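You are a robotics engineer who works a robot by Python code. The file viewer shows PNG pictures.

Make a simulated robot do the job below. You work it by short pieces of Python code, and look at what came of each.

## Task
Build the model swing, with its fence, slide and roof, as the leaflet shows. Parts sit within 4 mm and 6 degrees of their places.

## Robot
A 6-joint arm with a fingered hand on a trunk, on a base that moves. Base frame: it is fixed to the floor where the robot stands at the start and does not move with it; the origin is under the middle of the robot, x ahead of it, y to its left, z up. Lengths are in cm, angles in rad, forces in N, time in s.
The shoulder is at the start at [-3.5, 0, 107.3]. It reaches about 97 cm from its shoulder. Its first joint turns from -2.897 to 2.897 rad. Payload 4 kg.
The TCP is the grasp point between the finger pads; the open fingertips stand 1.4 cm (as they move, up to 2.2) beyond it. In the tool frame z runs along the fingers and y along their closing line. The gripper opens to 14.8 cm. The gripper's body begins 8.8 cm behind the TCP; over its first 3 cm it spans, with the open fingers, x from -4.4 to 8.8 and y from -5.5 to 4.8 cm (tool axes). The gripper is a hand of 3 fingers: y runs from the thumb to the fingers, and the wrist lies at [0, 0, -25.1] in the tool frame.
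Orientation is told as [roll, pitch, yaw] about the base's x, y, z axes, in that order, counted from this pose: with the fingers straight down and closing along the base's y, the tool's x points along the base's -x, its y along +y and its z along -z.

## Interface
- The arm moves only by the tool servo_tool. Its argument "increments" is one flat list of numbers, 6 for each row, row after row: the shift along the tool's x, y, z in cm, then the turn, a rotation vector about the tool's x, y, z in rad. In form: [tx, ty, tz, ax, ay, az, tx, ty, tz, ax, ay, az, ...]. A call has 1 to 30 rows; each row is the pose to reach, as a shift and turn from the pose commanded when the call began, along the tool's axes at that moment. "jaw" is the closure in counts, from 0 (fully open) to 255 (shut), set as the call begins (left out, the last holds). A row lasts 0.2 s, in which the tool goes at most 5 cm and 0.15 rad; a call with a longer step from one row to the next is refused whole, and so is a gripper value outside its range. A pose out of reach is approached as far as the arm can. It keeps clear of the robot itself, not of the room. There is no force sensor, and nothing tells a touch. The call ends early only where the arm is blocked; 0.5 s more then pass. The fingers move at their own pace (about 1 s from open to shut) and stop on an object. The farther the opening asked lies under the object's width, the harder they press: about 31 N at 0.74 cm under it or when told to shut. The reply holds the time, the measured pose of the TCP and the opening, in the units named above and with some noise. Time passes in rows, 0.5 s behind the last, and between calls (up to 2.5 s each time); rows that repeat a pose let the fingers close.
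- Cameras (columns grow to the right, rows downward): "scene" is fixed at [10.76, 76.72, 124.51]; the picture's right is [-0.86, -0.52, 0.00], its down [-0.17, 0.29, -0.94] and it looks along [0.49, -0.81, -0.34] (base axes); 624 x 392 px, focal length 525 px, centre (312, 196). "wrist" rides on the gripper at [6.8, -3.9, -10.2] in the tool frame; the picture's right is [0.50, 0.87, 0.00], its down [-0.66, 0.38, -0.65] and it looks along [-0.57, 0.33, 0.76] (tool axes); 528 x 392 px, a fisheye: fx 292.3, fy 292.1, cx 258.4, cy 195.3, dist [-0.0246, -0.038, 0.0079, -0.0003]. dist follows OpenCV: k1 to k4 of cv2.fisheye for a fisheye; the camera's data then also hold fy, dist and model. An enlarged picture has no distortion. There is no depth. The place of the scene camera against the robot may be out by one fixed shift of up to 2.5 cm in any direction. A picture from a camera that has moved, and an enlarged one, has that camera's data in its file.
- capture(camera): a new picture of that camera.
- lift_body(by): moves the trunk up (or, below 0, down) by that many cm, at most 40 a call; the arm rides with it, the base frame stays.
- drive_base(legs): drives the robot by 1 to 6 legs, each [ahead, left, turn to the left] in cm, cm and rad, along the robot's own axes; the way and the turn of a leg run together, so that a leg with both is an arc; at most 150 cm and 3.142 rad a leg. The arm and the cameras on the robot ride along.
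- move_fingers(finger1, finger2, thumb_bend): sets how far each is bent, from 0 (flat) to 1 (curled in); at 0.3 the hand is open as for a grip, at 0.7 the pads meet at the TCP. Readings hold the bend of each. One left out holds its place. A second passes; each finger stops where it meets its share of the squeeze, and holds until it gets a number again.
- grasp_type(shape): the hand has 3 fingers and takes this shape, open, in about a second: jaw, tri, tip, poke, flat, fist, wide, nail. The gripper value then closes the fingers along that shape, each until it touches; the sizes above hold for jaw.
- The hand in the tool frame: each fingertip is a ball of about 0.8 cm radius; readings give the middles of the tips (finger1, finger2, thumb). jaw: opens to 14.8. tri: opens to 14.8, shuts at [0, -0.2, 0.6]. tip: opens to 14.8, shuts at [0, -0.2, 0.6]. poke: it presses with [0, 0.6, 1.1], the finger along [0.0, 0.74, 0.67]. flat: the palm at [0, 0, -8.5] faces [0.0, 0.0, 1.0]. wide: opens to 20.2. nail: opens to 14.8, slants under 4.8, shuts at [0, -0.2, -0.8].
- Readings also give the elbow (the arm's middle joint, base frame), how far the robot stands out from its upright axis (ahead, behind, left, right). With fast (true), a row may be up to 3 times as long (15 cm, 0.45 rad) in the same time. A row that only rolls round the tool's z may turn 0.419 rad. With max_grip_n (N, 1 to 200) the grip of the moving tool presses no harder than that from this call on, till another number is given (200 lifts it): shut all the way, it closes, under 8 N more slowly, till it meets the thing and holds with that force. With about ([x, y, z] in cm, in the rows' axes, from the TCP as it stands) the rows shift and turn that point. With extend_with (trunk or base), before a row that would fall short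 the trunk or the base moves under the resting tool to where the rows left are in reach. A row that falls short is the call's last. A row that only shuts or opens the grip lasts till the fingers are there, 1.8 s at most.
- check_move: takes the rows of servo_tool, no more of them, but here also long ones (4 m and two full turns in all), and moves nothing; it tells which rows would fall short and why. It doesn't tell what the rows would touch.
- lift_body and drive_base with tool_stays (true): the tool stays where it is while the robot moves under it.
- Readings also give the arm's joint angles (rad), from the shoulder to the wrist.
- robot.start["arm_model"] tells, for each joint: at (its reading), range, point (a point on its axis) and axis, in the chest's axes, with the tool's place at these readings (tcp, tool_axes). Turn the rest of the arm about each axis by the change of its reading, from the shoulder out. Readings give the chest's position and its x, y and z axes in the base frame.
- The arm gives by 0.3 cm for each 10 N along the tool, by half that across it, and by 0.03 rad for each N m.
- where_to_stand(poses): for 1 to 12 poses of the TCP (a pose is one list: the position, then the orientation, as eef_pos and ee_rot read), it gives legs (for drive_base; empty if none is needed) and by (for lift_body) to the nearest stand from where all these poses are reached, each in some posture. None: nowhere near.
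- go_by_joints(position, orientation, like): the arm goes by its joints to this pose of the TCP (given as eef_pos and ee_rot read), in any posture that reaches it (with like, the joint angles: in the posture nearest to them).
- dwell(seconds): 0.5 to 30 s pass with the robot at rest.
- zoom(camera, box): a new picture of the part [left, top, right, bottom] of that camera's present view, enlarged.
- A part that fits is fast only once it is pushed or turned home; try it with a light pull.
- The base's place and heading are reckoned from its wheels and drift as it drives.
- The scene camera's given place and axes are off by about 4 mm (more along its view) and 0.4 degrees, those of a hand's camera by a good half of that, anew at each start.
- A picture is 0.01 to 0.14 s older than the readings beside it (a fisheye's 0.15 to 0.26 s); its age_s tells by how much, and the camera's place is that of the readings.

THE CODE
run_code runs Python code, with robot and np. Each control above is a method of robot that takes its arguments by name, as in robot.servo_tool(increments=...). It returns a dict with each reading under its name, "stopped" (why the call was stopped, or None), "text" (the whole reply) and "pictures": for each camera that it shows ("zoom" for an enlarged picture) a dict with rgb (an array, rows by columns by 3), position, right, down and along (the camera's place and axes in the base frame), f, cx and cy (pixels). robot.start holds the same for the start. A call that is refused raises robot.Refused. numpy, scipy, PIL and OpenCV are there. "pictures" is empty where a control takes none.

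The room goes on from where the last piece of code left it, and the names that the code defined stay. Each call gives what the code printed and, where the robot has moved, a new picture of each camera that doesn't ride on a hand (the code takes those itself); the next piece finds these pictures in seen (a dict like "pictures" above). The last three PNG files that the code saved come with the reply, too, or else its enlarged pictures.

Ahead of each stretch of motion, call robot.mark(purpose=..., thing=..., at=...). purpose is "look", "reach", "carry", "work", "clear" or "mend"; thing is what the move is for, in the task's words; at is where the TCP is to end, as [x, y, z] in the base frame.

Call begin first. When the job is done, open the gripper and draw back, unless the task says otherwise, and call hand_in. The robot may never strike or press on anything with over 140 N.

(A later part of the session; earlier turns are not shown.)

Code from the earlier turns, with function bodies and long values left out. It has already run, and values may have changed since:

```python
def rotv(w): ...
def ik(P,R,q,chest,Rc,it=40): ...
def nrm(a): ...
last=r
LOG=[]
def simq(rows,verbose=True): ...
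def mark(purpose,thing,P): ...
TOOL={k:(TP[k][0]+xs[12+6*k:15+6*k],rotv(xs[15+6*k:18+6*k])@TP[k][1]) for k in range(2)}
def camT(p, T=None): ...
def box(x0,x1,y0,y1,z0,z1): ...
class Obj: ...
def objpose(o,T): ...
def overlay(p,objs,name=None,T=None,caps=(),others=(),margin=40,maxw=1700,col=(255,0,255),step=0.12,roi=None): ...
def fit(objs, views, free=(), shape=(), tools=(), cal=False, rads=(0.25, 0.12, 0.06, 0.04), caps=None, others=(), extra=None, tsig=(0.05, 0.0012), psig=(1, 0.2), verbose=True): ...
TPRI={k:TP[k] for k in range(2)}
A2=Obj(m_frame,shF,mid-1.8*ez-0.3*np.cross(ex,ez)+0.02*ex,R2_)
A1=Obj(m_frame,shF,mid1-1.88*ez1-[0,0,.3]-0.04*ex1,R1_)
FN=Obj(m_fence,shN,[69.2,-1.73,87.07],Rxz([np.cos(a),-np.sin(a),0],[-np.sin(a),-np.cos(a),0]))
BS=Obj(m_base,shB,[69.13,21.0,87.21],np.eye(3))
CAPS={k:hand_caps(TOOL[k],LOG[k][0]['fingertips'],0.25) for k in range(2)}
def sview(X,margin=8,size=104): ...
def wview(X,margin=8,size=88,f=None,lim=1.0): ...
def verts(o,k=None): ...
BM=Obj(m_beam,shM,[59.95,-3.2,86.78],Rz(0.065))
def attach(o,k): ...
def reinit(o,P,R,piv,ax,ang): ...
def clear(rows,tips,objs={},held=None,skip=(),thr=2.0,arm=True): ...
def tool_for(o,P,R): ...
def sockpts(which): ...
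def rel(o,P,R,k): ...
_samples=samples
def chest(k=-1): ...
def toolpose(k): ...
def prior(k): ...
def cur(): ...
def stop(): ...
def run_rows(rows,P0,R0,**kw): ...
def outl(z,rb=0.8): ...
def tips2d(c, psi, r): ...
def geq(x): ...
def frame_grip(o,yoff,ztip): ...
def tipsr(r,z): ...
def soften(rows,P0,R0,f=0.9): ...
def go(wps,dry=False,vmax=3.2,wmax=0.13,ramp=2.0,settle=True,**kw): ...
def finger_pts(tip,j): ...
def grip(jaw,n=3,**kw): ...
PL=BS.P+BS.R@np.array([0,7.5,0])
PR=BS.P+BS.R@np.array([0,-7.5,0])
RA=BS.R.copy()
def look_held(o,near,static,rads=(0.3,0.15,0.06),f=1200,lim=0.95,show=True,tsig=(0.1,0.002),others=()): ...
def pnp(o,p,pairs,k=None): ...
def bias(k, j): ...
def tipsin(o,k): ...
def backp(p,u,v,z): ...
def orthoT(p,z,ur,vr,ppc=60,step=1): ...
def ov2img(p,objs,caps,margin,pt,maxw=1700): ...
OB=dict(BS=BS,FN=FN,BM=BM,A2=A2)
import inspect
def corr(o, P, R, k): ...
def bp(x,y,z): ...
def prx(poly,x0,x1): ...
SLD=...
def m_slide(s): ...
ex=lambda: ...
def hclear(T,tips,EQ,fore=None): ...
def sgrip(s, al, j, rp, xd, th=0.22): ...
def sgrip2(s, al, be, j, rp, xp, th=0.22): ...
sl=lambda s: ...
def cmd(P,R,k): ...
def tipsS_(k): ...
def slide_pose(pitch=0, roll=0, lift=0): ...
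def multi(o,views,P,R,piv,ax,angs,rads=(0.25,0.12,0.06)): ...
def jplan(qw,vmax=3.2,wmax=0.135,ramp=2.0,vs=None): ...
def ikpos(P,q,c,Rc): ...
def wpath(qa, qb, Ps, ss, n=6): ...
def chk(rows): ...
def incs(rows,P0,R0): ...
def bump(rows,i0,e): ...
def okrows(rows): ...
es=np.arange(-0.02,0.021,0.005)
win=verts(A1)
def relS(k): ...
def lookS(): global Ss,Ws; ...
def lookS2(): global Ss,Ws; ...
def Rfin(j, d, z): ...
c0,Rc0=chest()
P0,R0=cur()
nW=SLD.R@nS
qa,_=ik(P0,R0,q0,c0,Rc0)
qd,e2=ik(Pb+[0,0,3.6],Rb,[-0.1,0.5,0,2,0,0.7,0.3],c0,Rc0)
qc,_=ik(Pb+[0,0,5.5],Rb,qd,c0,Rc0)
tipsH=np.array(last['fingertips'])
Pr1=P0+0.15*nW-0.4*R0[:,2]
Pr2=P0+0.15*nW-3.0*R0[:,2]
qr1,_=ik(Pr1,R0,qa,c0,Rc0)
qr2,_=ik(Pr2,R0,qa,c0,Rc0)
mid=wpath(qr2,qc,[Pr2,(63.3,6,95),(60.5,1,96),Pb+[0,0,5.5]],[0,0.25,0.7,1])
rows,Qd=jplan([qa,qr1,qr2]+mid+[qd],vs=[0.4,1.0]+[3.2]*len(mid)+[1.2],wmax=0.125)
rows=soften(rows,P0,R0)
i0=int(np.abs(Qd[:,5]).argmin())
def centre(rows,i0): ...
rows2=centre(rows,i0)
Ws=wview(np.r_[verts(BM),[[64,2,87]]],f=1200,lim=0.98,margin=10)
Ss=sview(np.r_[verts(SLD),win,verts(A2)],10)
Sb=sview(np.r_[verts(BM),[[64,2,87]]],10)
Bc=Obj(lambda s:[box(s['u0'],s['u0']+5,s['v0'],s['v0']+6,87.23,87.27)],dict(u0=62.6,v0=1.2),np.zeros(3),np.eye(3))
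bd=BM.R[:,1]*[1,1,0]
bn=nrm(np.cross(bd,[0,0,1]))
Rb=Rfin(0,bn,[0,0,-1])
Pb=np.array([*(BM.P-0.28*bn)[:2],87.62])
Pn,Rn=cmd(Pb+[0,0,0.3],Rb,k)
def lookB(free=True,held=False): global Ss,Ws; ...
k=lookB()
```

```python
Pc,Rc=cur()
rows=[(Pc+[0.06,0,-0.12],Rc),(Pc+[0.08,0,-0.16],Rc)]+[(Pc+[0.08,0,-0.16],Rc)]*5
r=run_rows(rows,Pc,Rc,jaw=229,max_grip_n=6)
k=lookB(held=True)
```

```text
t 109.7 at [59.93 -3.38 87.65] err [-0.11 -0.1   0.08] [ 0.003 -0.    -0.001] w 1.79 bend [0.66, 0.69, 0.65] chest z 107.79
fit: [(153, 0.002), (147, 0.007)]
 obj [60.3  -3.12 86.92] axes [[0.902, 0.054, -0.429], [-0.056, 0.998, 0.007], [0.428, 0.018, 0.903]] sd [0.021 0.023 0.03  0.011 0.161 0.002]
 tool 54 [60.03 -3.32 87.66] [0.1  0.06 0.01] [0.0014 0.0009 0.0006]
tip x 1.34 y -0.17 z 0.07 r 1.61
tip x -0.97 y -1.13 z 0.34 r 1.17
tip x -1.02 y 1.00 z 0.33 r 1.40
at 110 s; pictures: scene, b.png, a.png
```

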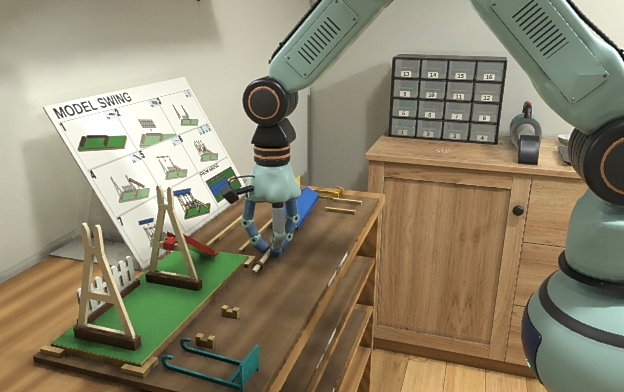

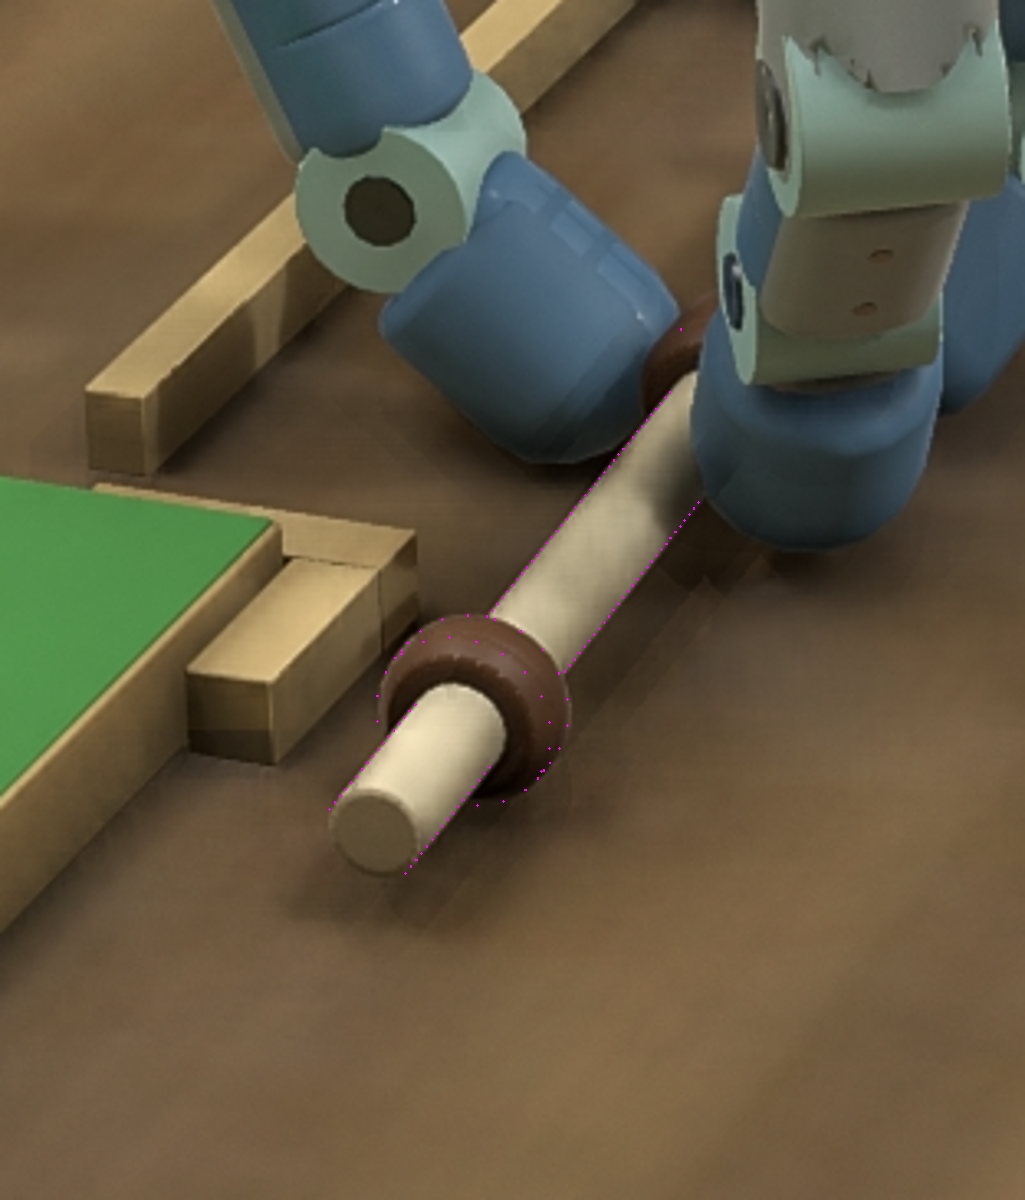

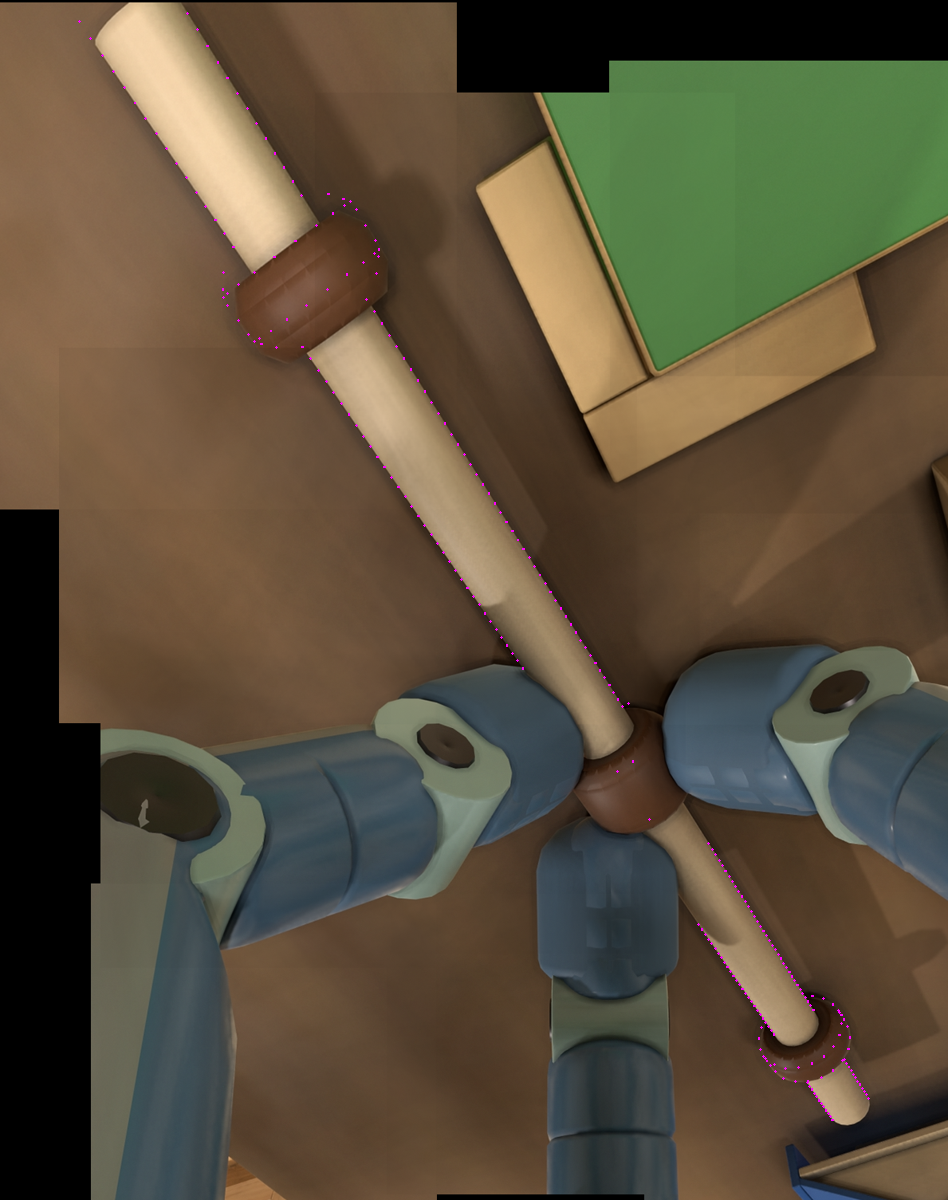

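```python
attach(BM,k);OB.pop('BM',None)
PBf=BS.P+RA@[0,0,13.2]
mark('carry','beam',PBf+[-0.28,0,0.8])
Pc,Rc=cur()
go([(Pc+[0,0,0.5],Rc,0.4),(Pc+[0,0,2.2],Rc,0.8)])
k=lookB(held=True);print(BM.P,BM.R[:,1])
```

```text
rows 7 ikerr 0.00 margins [2.79 1.61 0.78 2.85 1.22 1.94] max dq [0.   0.01 0.   0.   0.02 0.  ] qend [-0.07  0.41  0.    1.78 -0.01  0.78  1.06]
t 111.2 at [59.9  -3.45 89.78] err [-0.13 -0.13 -0.08] [-0.001 -0.002  0.   ] w 1.79 bend [0.66, 0.69, 0.65] chest z 107.79
fit: [(163, 0.003), (147, 0.007)]
 obj [0.26 0.07 0.78] axes [[0.774, 0.457, 0.438], [0.516, -0.856, -0.018], [0.367, 0.241, -0.899]] sd [0.012 0.01  0.029 0.083 0.138 0.002]
 tool 55 [59.98 -3.31 89.76] [ 0.08  0.14 -0.01] [-0.0022  0.     -0.001 ]
tip x 1.35 y -0.05 z 0.11 r 1.61
tip x -0.95 y -1.02 z 0.40 r 1.17
tip x -1.02 y 1.11 z 0.35 r 1.40
[0.26112538 0.0740102  0.77717404] [ 0.51644562 -0.8561211  -0.01845495]
at 111 s; pictures: scene, b.png, a.png
```

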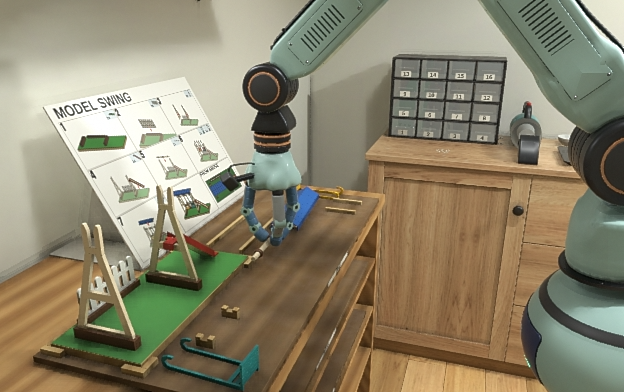

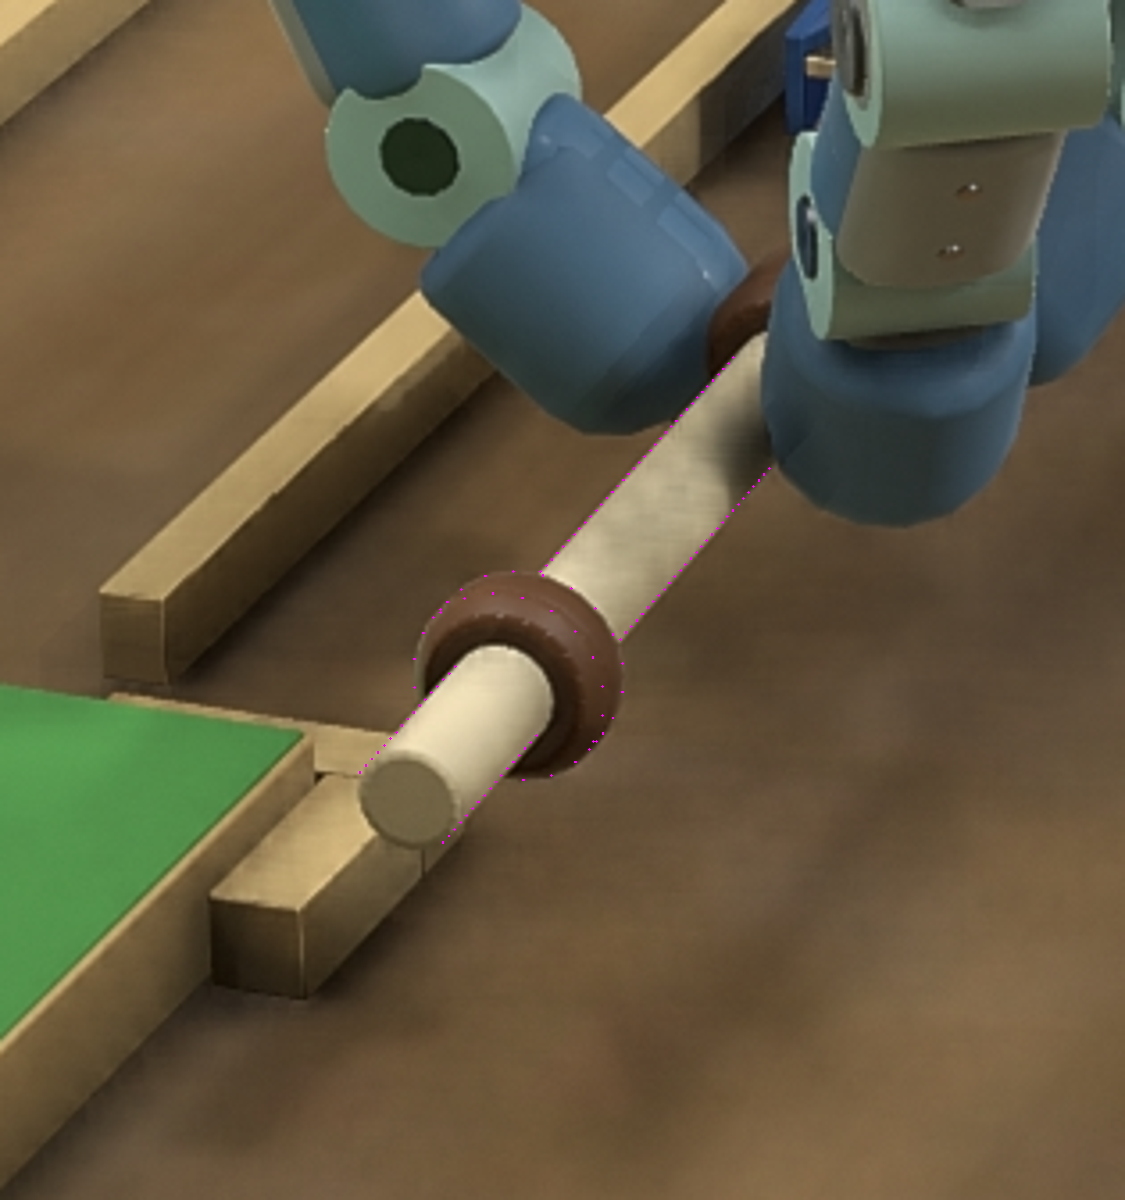

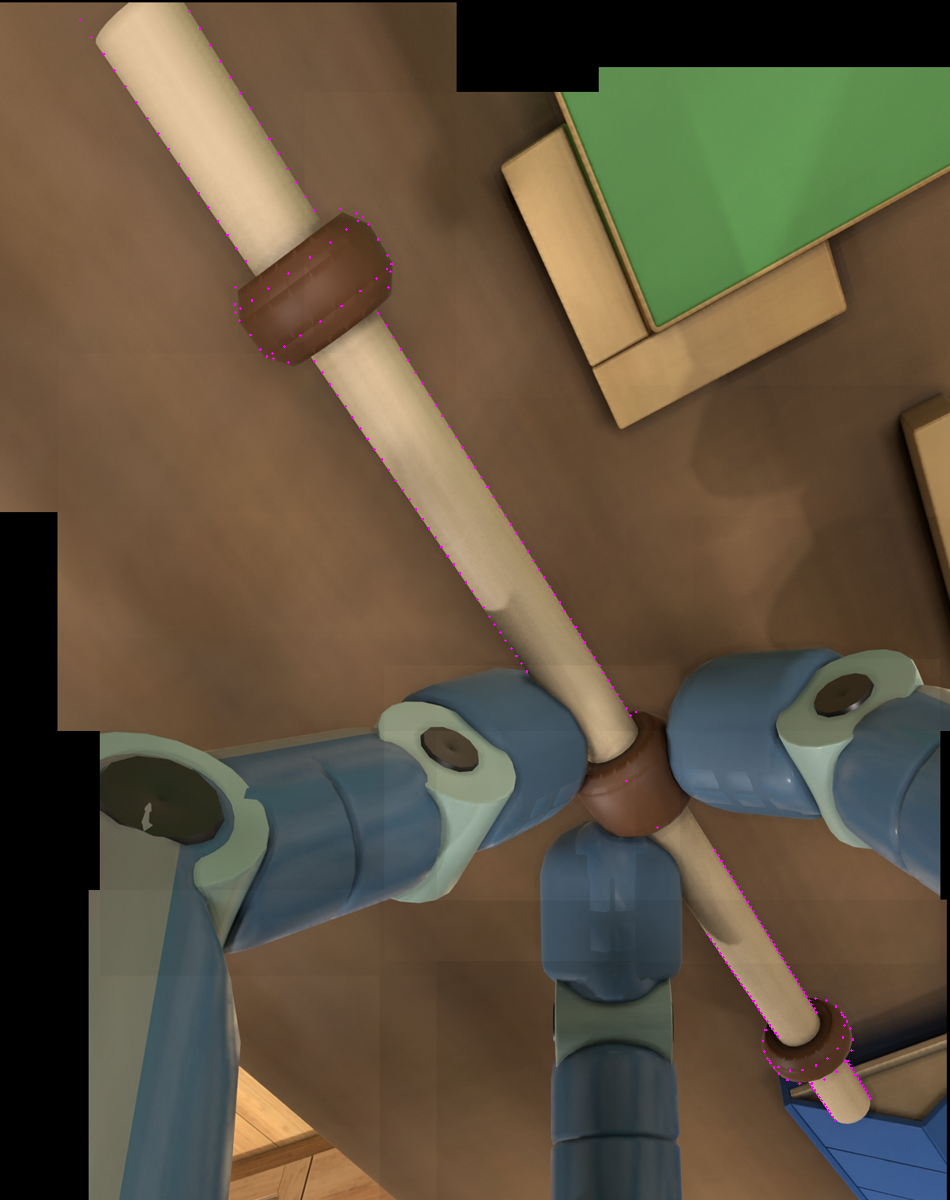

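```python
src=inspect.getsource(_samples).replace('def samples','def _samples').replace('L<0.2','L<0.11');exec(src)
fit([BM,Bc],[Ws,Ss],free=[BM],shape=[(BM.sh,'L'),(BM.sh,'d'),(BM.sh,'w1')],tools=[k],rads=(0.15,0.08,0.05),caps=CAPS,tsig=(0.1,0.004))
def fixroll(o):
    # beam's free roll: z axis toward the palm
    y=o.R[:,1];z=np.array([0,0,-1.]);z=nrm(z-y*(y@z));o.R=np.array([np.cross(y,z),y,z]).T
fixroll(BM)
def forks():
    a=A1.P+A1.R@[0,0,13.2];b=A2.P+A2.R@[0,0,13.2];y=nrm(b-a);z=nrm(np.array([0,0,1.])-y*y[2]);return (a+b)/2,np.array([np.cross(y,z),y,z]).T
Pf,Rf=forks();print(Pf,PBf,Rf[:,1])
Pt,Rt=tool_for(BM,Pf+[0,0,3.15],Rf);P0,R0=cur()
wps=[(P0+[0.5,2,7],R0),((64,12,105),Rt),(Pt+[-0.7,-1.5,1.8],Rt),(Pt,Rt,1.0)]
rows=go(wps,dry=True);clear(rows,last['fingertips'],OB,held=BM,thr=3)
```

```text
fit: [(212, 0.002), (180, 0.008)]
 obj [0.28 0.05 0.74] axes [[0.773, 0.457, 0.439], [0.516, -0.856, -0.017], [0.368, 0.24, -0.898]] sd [0.028 0.023 0.046 0.083 0.138 0.003]
 shape {'L0': np.float64(8.762), 'd1': np.float64(6.495), 'w12': np.float64(0.376)}
 tool 55 [59.98 -3.31 89.73] [ 0.07  0.14 -0.04] [-0.0029  0.0002 -0.0021]
[ 69.09222903  21.20457659 100.4835588 ] [ 69.06528967  21.15091193 100.47159457] [-0.00365448  0.99999219  0.00150532]
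rows 16 ikerr 0.00 margins [2.38 1.33 0.73 2.77 0.5  1.5 ] max dq [0.05 0.08 0.15 0.01 0.07 0.06] qend [-0.48  0.73  0.    0.77 -0.09  1.5   1.5 ]
clearance: {('tray', 'hand'): (2.84, 0, 'f0.2'), ('tray', 'held'): (2.69, 0, 'held'), ('plate', 'hand'): (2.46, 0, 'f2.2'), ('plate', 'held'): (2.0, 0, 'held'), ('roof', 'held'): (1.22, 0, 'held'), ('rails', 'hand'): (2.45, 0, 'f0.2'), ('stop', 'hand'): (2.27, 0, 'f2.2'), ('stop', 'held'): (2.1, 0, 'held'), ('BS', 'hand'): (2.66, 0, 'f2.2'), ('BS', 'held'): (2.1, 0, 'held'), ('A1', 'hand'): (1.27, 9, 'f0.2'), ('A1', 'held'): (0.41, 13, 'held'), ('A2', 'held'): (0.42, 15, 'held')}
at 111 s; pictures: none, as the robot has not moved
```

```python
wps=[(P0+[0.3,1.5,7],R0),((63,11,105.8),Rt),(Pt+[-0.5,-0.8,2.0],Rt),(Pt,Rt,0.9)]
rows=go(wps,dry=True);clear(rows,last['fingertips'],OB,held=BM,thr=2)
go(wps)
def lookF():
    global Ws,Ss
    k=stop();X=np.r_[verts(BM,k),[A1.P+[0,0,9],A2.P+[0,0,9],A1.P+[0,0,16],A2.P+[0,0,16],A1.P+[2,0,9],A1.P+[-2,0,9],A2.P+[2,0,9],A2.P+[-2,0,9]]]
    Ws=wview(X,f=1200,lim=0.98,margin=10);Ss=sview(X,10)
    fit([BM,A1,A2,BS],[Ws,(Ss,[BM])],free=[BM],tools=[k],rads=(0.3,0.15,0.06),caps=CAPS,tsig=(0.1,0.004),others=[SLD,FN])
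    if BM.hand: fixroll(BM)
    overlay(Ss,[BM,A1,A2],'b.png',caps=CAPS[k],margin=100,roi=X);overlay(Ws,[BM,A1,A2],'a.png',caps=CAPS[k],margin=100)
    P,R=objpose(BM,TOOL[k]);print('centre',(P-Pf).round(2),'L',(P+7.5*R[:,1]-A2.P-A2.R@[0,0,13.2]).round(2),'R',(P-7.5*R[:,1]-A1.P-A1.R@[0,0,13.2]).round(2))
    return k
k=lookF()
```

```text
rows 17 ikerr 0.00 margins [2.38 1.33 0.73 2.77 0.49 1.5 ] max dq [0.05 0.09 0.15 0.01 0.07 0.06] qend [-0.48  0.73  0.    0.77 -0.09  1.5   1.5 ]
clearance: {('roof', 'held'): (1.18, 0, 'held'), ('A1', 'hand'): (1.68, 9, 'f0.2'), ('A1', 'held'): (0.43, 16, 'held'), ('A2', 'held'): (0.42, 16, 'held')}
rows 17 ikerr 0.00 margins [2.38 1.33 0.73 2.77 0.49 1.5 ] max dq [0.05 0.09 0.15 0.01 0.07 0.06] qend [-0.48  0.73  0.    0.77 -0.09  1.5   1.5 ]
t 114.8 at [ 68.67  21.02 104.45] err [-0.16 -0.09  0.07] [0.001 0.001 0.008] w 1.76 bend [0.66, 0.69, 0.65] chest z 107.79
fit: [(670, 0.012), (152, 0.007)]
 obj [0.29 0.04 0.79] axes [[0.862, 0.507, 0.002], [0.507, -0.862, -0.023], [-0.01, 0.021, -1.0]] sd [0.006 0.005 0.008 0.066 0.11  0.003]
 tool 56 [ 68.77  21.1  104.44] [ 0.11  0.08 -0.01] [ 0.0022 -0.001  -0.0036]
centre [-0.05  0.01  3.17] L [-0.16  0.03  3.24] R [ 0.06 -0.02  3.09]
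at 115 s; pictures: scene, b.png, a.png
```

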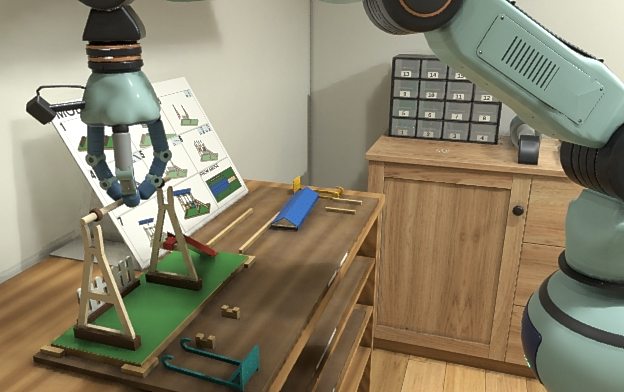

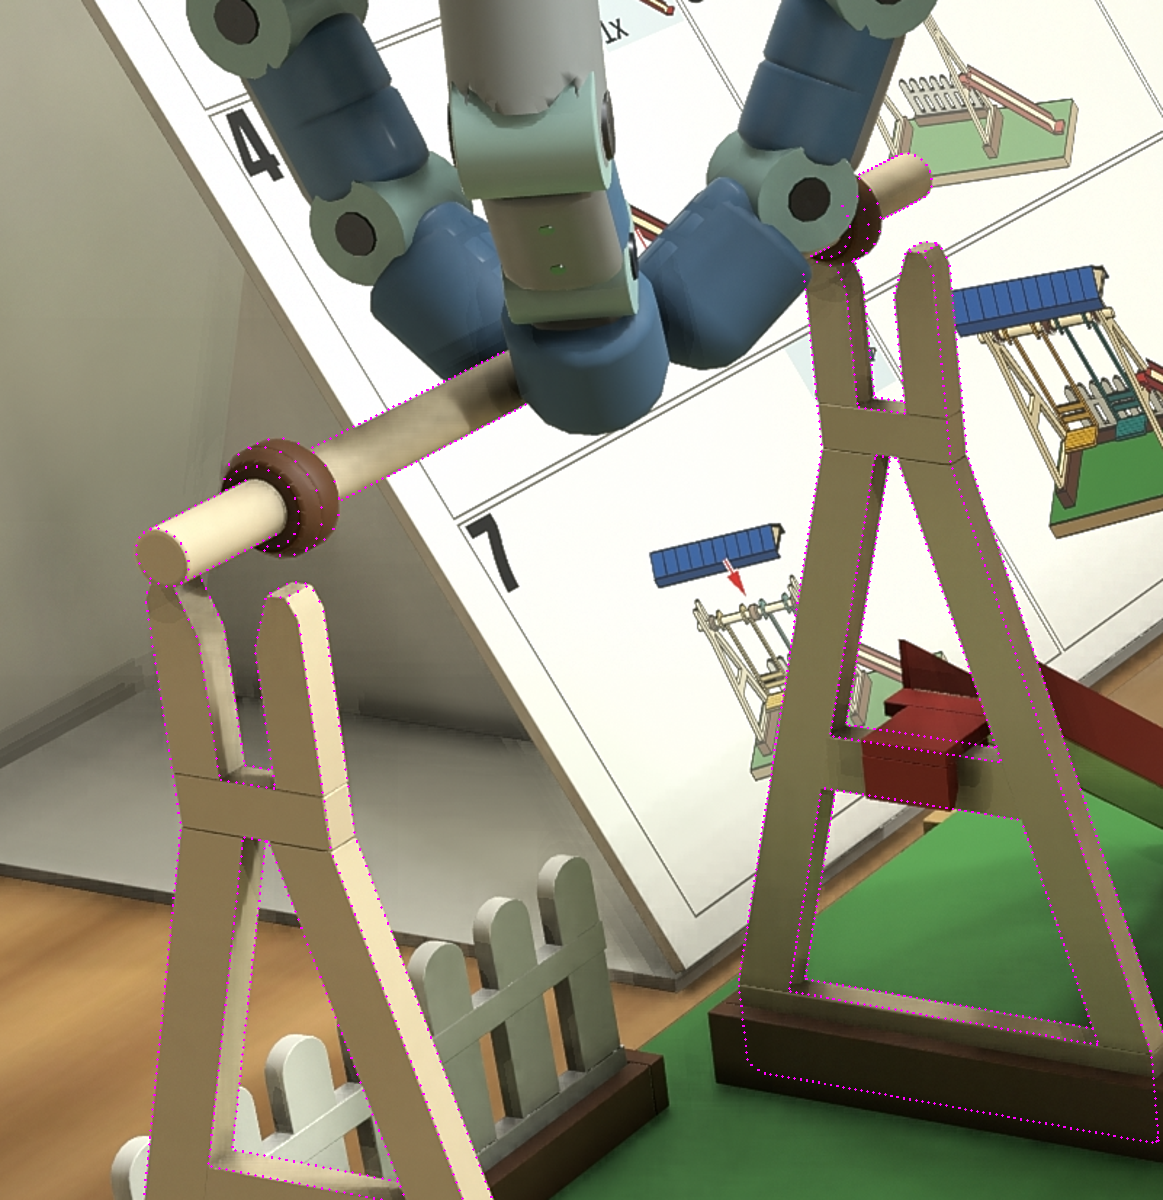

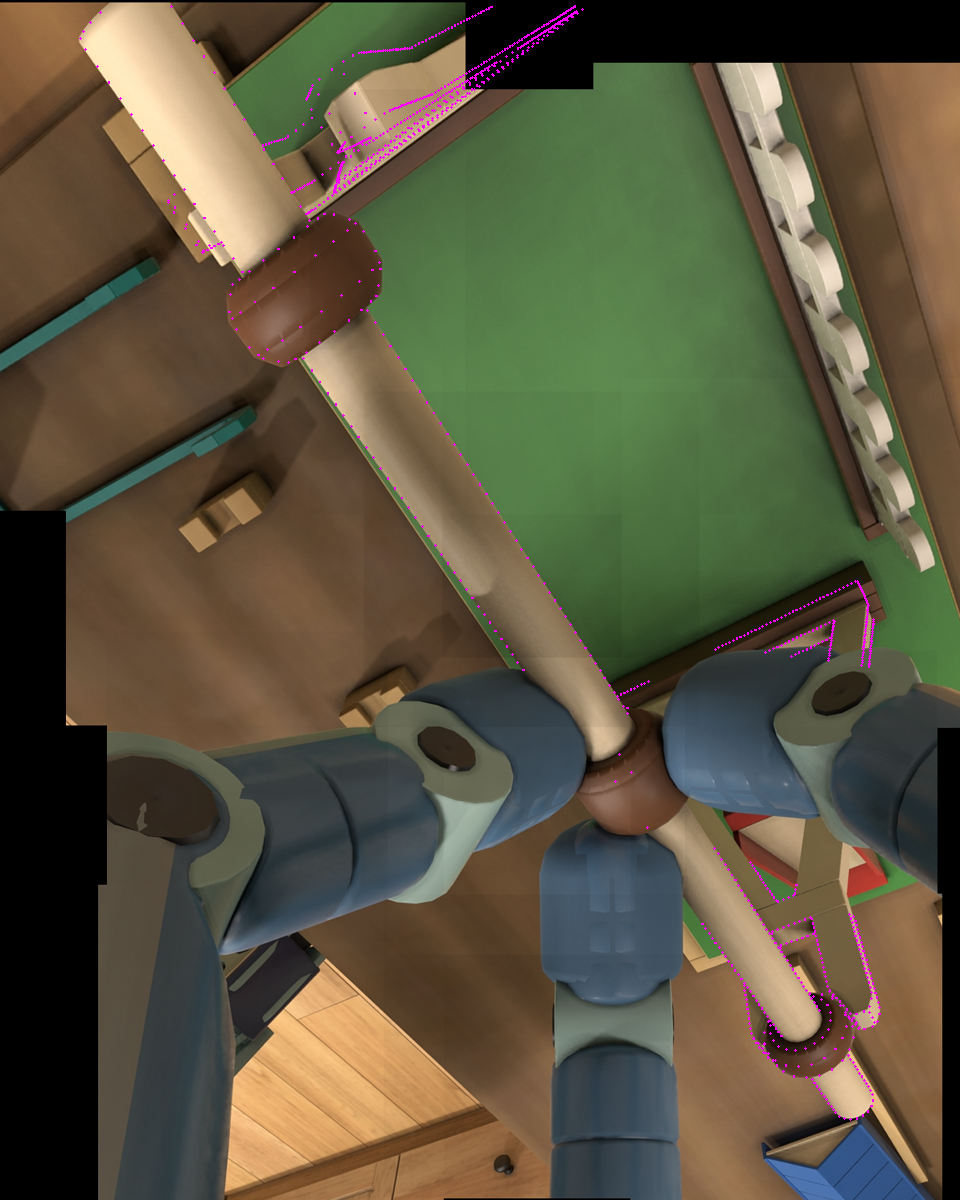

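```python
P2,R2=A2.P.copy(),A2.R.copy()
Ss2=sview(np.r_[verts(A1),verts(A2),verts(BM,k)],10)
reinit(A2,P2,R2,P2,[1,0,0],0.02)
fit([BM,A1,A2,BS],[Ws,Ss2],free=[BM,A1,A2],tools=[k],rads=(0.2,0.1,0.05),caps=CAPS,tsig=(0.1,0.004),others=[SLD,FN],extra=lambda:np.r_[(A1.P-PR)/[0.04,0.03,0.02],(A2.P-PL)/[0.04,0.03,0.02]])
fixroll(BM)
overlay(Ws,[BM,A1,A2,BS],'a.png',caps=CAPS[k],margin=50,roi=np.r_[verts(BM,k),verts(A2)[-24:]]);overlay(Ss2,[BM,A1,A2,BS],'b.png',caps=CAPS[k],margin=50,roi=np.r_[verts(BM,k),verts(A2)])
Pf,Rf=forks();print(Pf)
P,R=objpose(BM,TOOL[k]);print('centre',(P-Pf).round(2),'L',(P+7.5*R[:,1]-A2.P-A2.R@[0,0,15.6]).round(2),'R',(P-7.5*R[:,1]-A1.P-A1.R@[0,0,15.6]).round(2))
```

```text
fit: [(713, 0.006), (1467, 0.008)]
 obj [0.31 0.05 0.73] axes [[0.861, 0.509, -0.002], [0.509, -0.86, -0.03], [-0.017, 0.025, -1.0]] sd [0.007 0.005 0.011 0.065 0.11  0.004]
 obj [69.11 13.7  87.32] axes [[1.0, 0.001, 0.007], [-0.001, 1.0, -0.013], [-0.007, 0.013, 1.0]] sd [0.007 0.01  0.007 0.001 0.001 0.002]
 obj [69.16 28.61 87.24] axes [[1.0, 0.001, -0.002], [-0.001, 1.0, 0.005], [0.002, -0.005, 1.0]] sd [0.007 0.006 0.006 0.001 0.001 0.001]
 tool 56 [ 68.63  21.26 104.44] [-0.04  0.24 -0.  ] [-0.0047 -0.0076 -0.0014]
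[ 69.10081237  21.21214982 100.48107822]
centre [-0.18  0.16  3.23] L [-0.4   0.33  0.96] R [ 0.06 -0.04  0.71]
at 115 s; pictures: a.png, b.png
```

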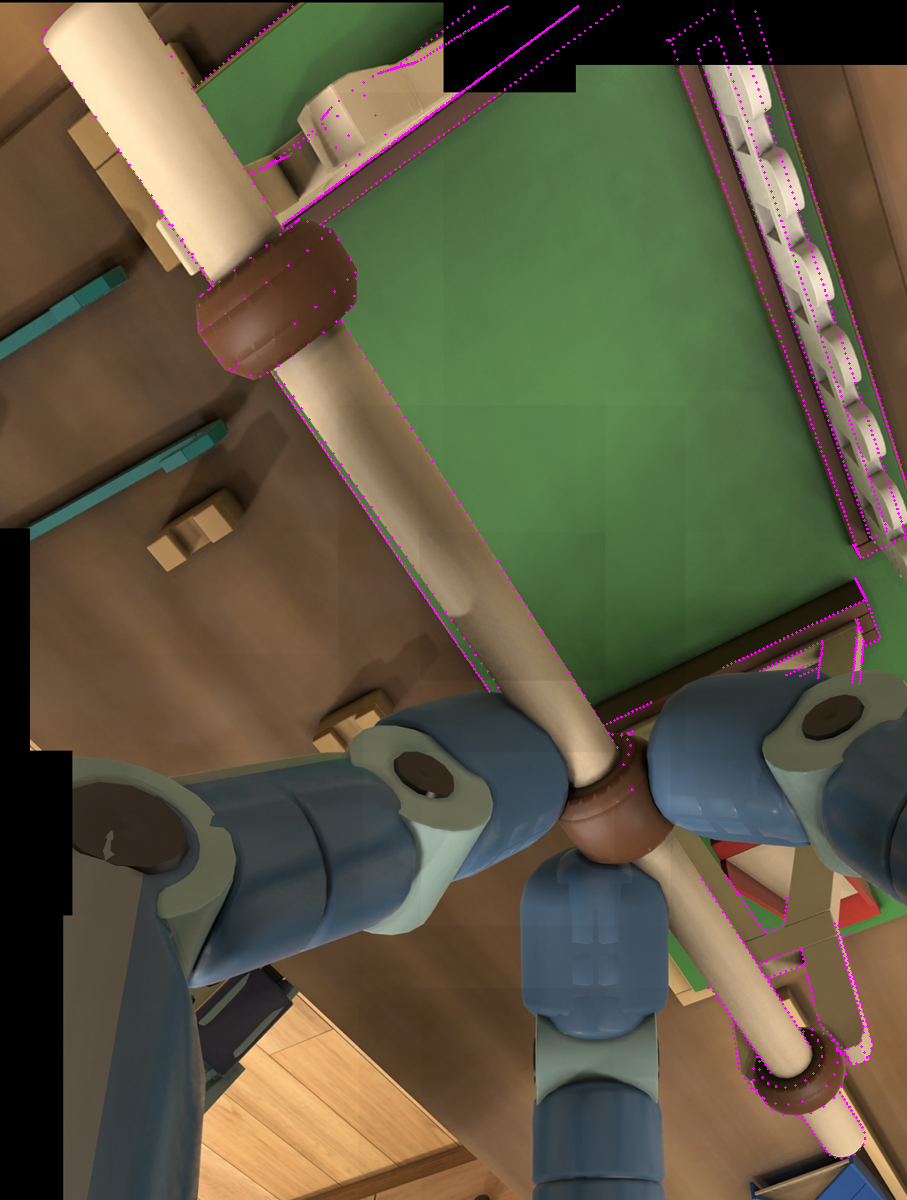

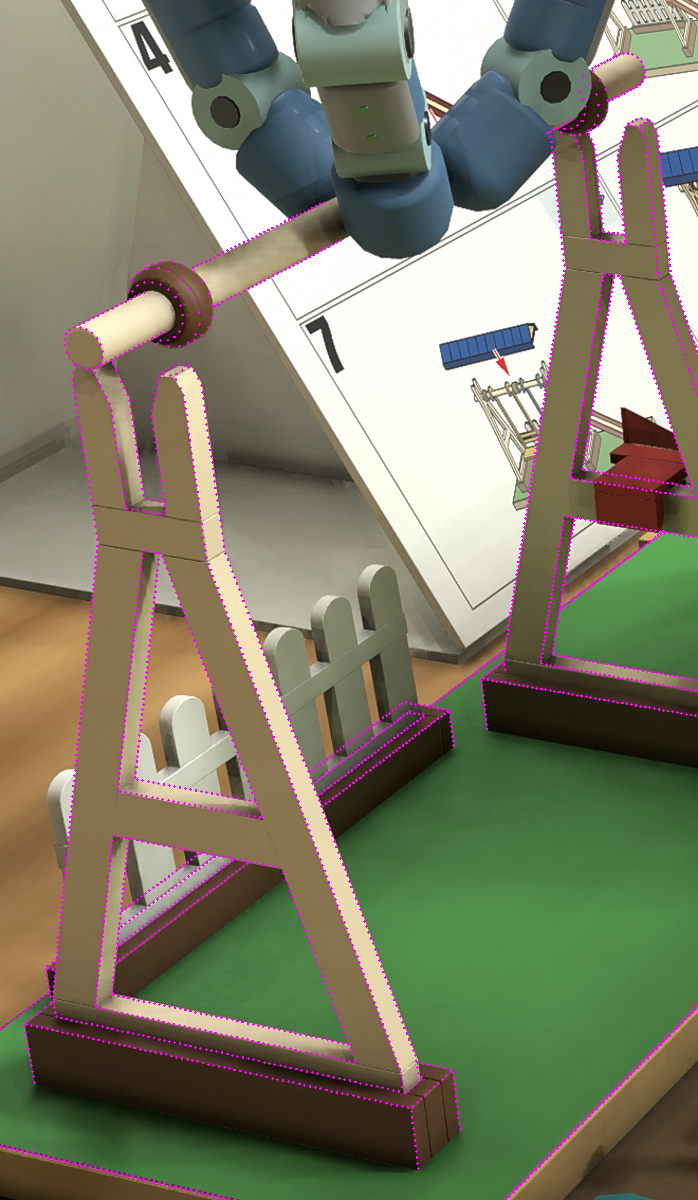

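```python
Xf=A2.P+np.array([[x,y,z] for x in(-2,2.5) for y in(-1,1) for z in(12,15.6)])
Wz=wview(Xf,f=1750,margin=4);
overlay(Wz,[BM,A2,BS],'a.png',caps=CAPS[k],margin=10,roi=Xf,step=0.06)
c_=camT(Wz);print(c_['position'])
orthoT(Wz,102.87,(66.5,72),(26.5,30.5),ppc=200,step=0.5).save('b.png')
```

```text
[ 72.04065716  28.23611098 114.4747422 ]
at 115 s; pictures: a.png, b.png
```

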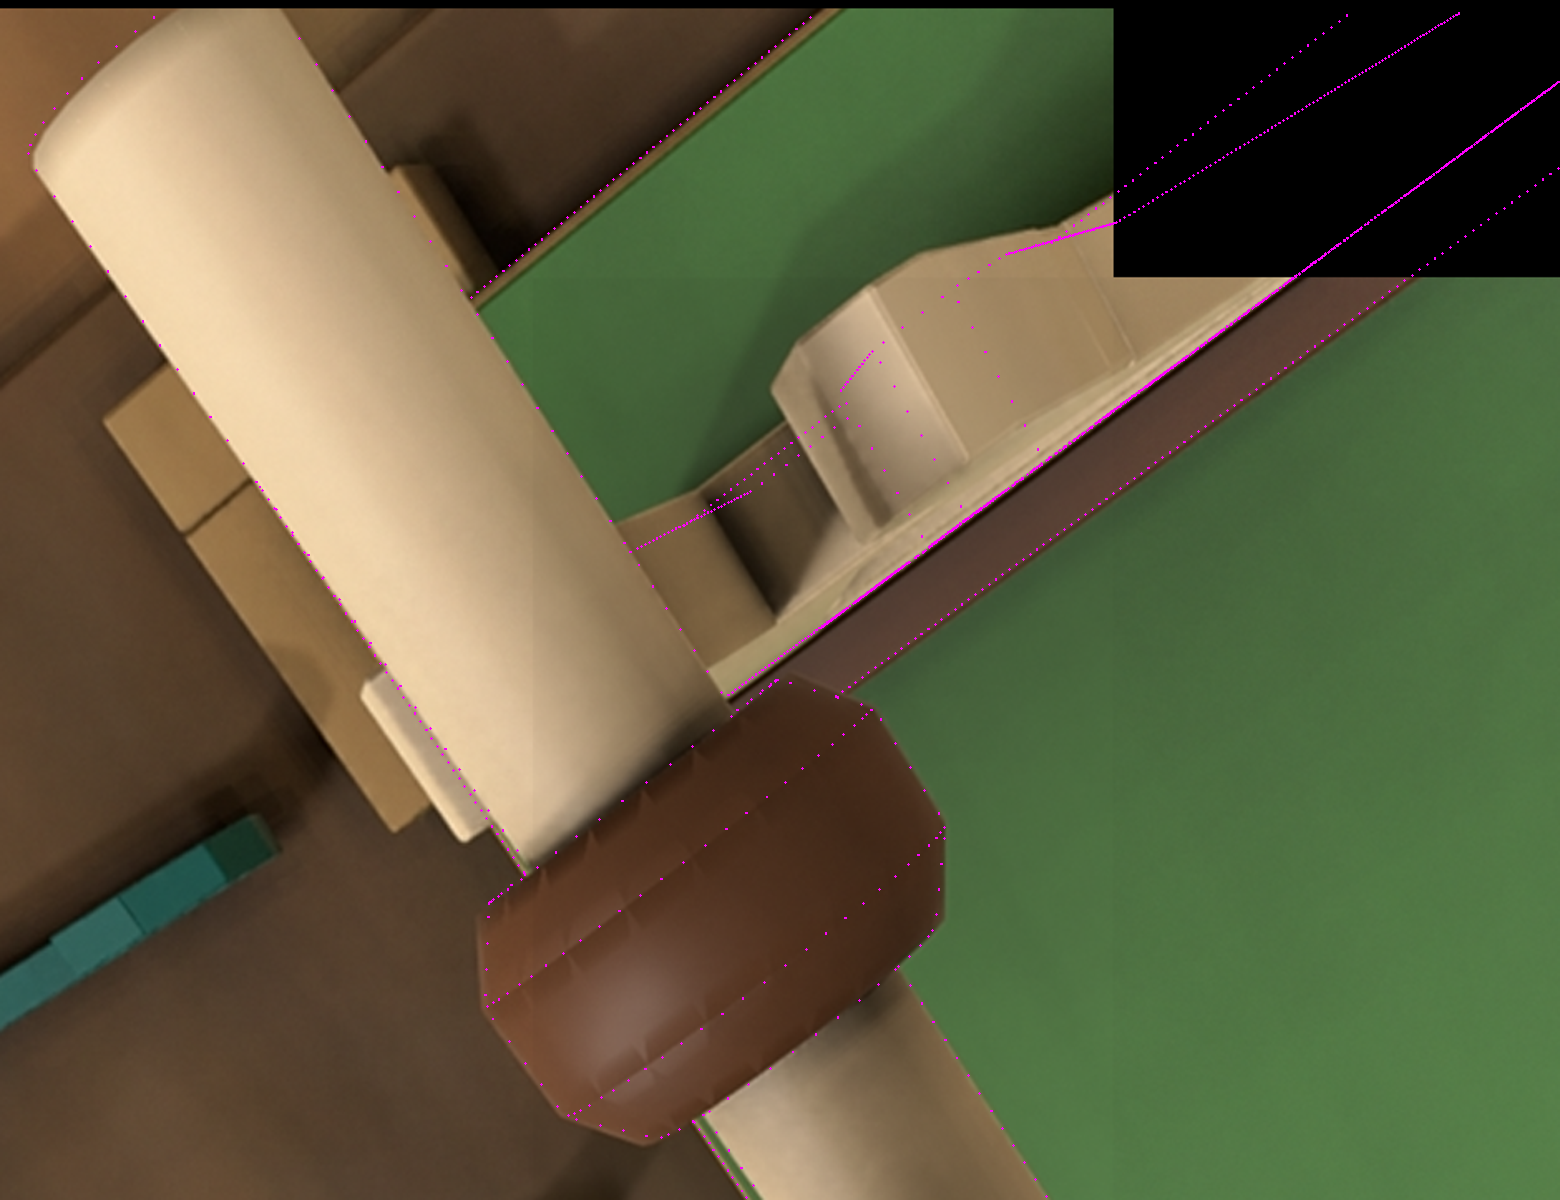

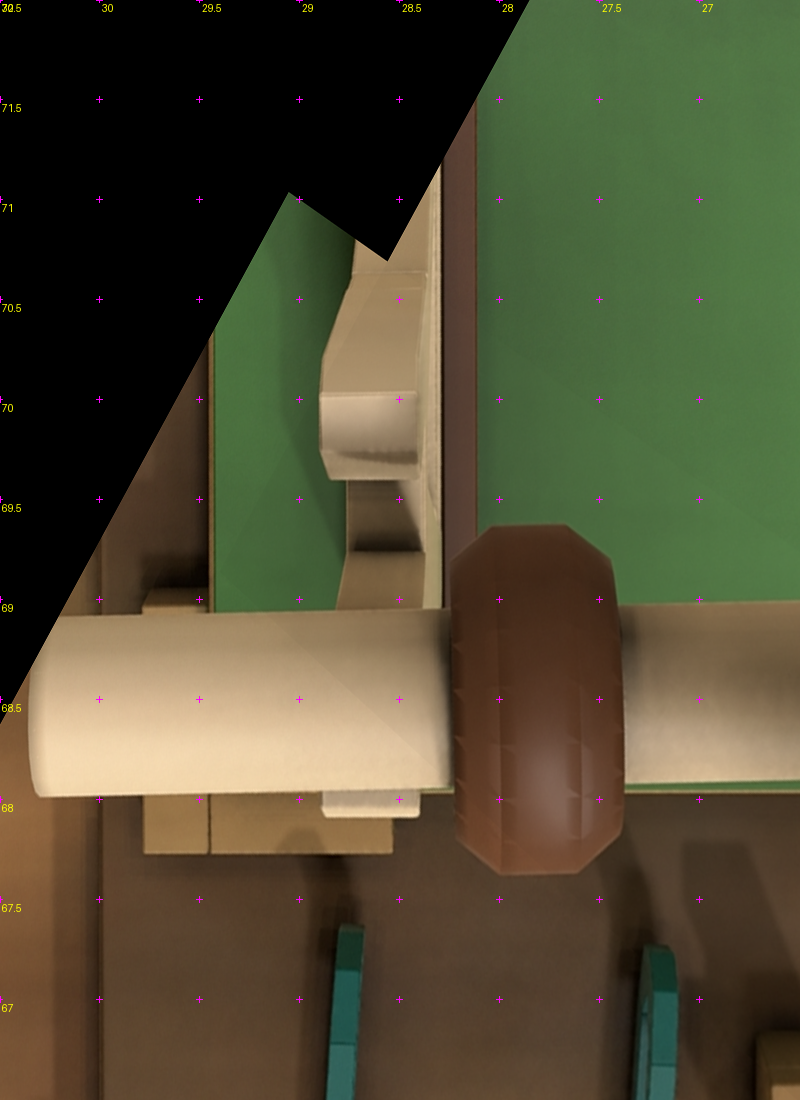

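```python
A2.P=np.array([69.10,28.65,87.27]);A2.R=rotv(np.array([0,-0.005,0]))@RA
fit([BM,A1,A2,BS],[Ws,Wz,Ss2],free=[BM,A1,A2],tools=[k],rads=(0.12,0.08,0.04),caps=CAPS,tsig=(0.1,0.004),others=[SLD,FN],extra=lambda:np.r_[(A1.P-PR)/[0.04,0.03,0.02],(A2.P-PL)/[0.04,0.03,0.02]])
fixroll(BM)
overlay(Wz,[BM,A2,BS],'a.png',caps=CAPS[k],margin=10,roi=Xf,step=0.06)
overlay(Ws,[BM,A1,A2,BS],'b.png',caps=CAPS[k],margin=50,roi=np.r_[verts(A1)[-24:]],step=0.08)
Pf,Rf=forks();print(Pf)
P,R=objpose(BM,TOOL[k]);print('centre',(P-Pf).round(2),'L',(P+7.5*R[:,1]-A2.P-A2.R@[0,0,15.6]).round(2),'R',(P-7.5*R[:,1]-A1.P-A1.R@[0,0,15.6]).round(2))
```

```text
fit: [(716, 0.01), (298, 0.006), (1470, 0.008)]
 obj [0.3  0.05 0.75] axes [[0.861, 0.508, -0.002], [0.508, -0.861, -0.028], [-0.016, 0.023, -1.0]] sd [0.006 0.004 0.01  0.059 0.1   0.003]
 obj [69.11 13.69 87.31] axes [[1.0, 0.001, 0.006], [-0.001, 1.0, -0.012], [-0.006, 0.012, 1.0]] sd [0.008 0.01  0.008 0.001 0.001 0.002]
 obj [69.17 28.6  87.25] axes [[1.0, 0.001, 0.003], [-0.001, 1.0, -0.001], [-0.003, 0.001, 1.0]] sd [0.006 0.005 0.005 0.001 0.001 0.001]
 tool 56 [ 68.67  21.23 104.45] [ 0.   0.2 -0. ] [-0.0026 -0.0062 -0.0023]
[ 69.08398703  21.22670188 100.48174056]
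centre [-0.13  0.11  3.22] L [-0.3   0.22  0.93] R [ 0.06 -0.03  0.71]
at 115 s; pictures: a.png, b.png
```

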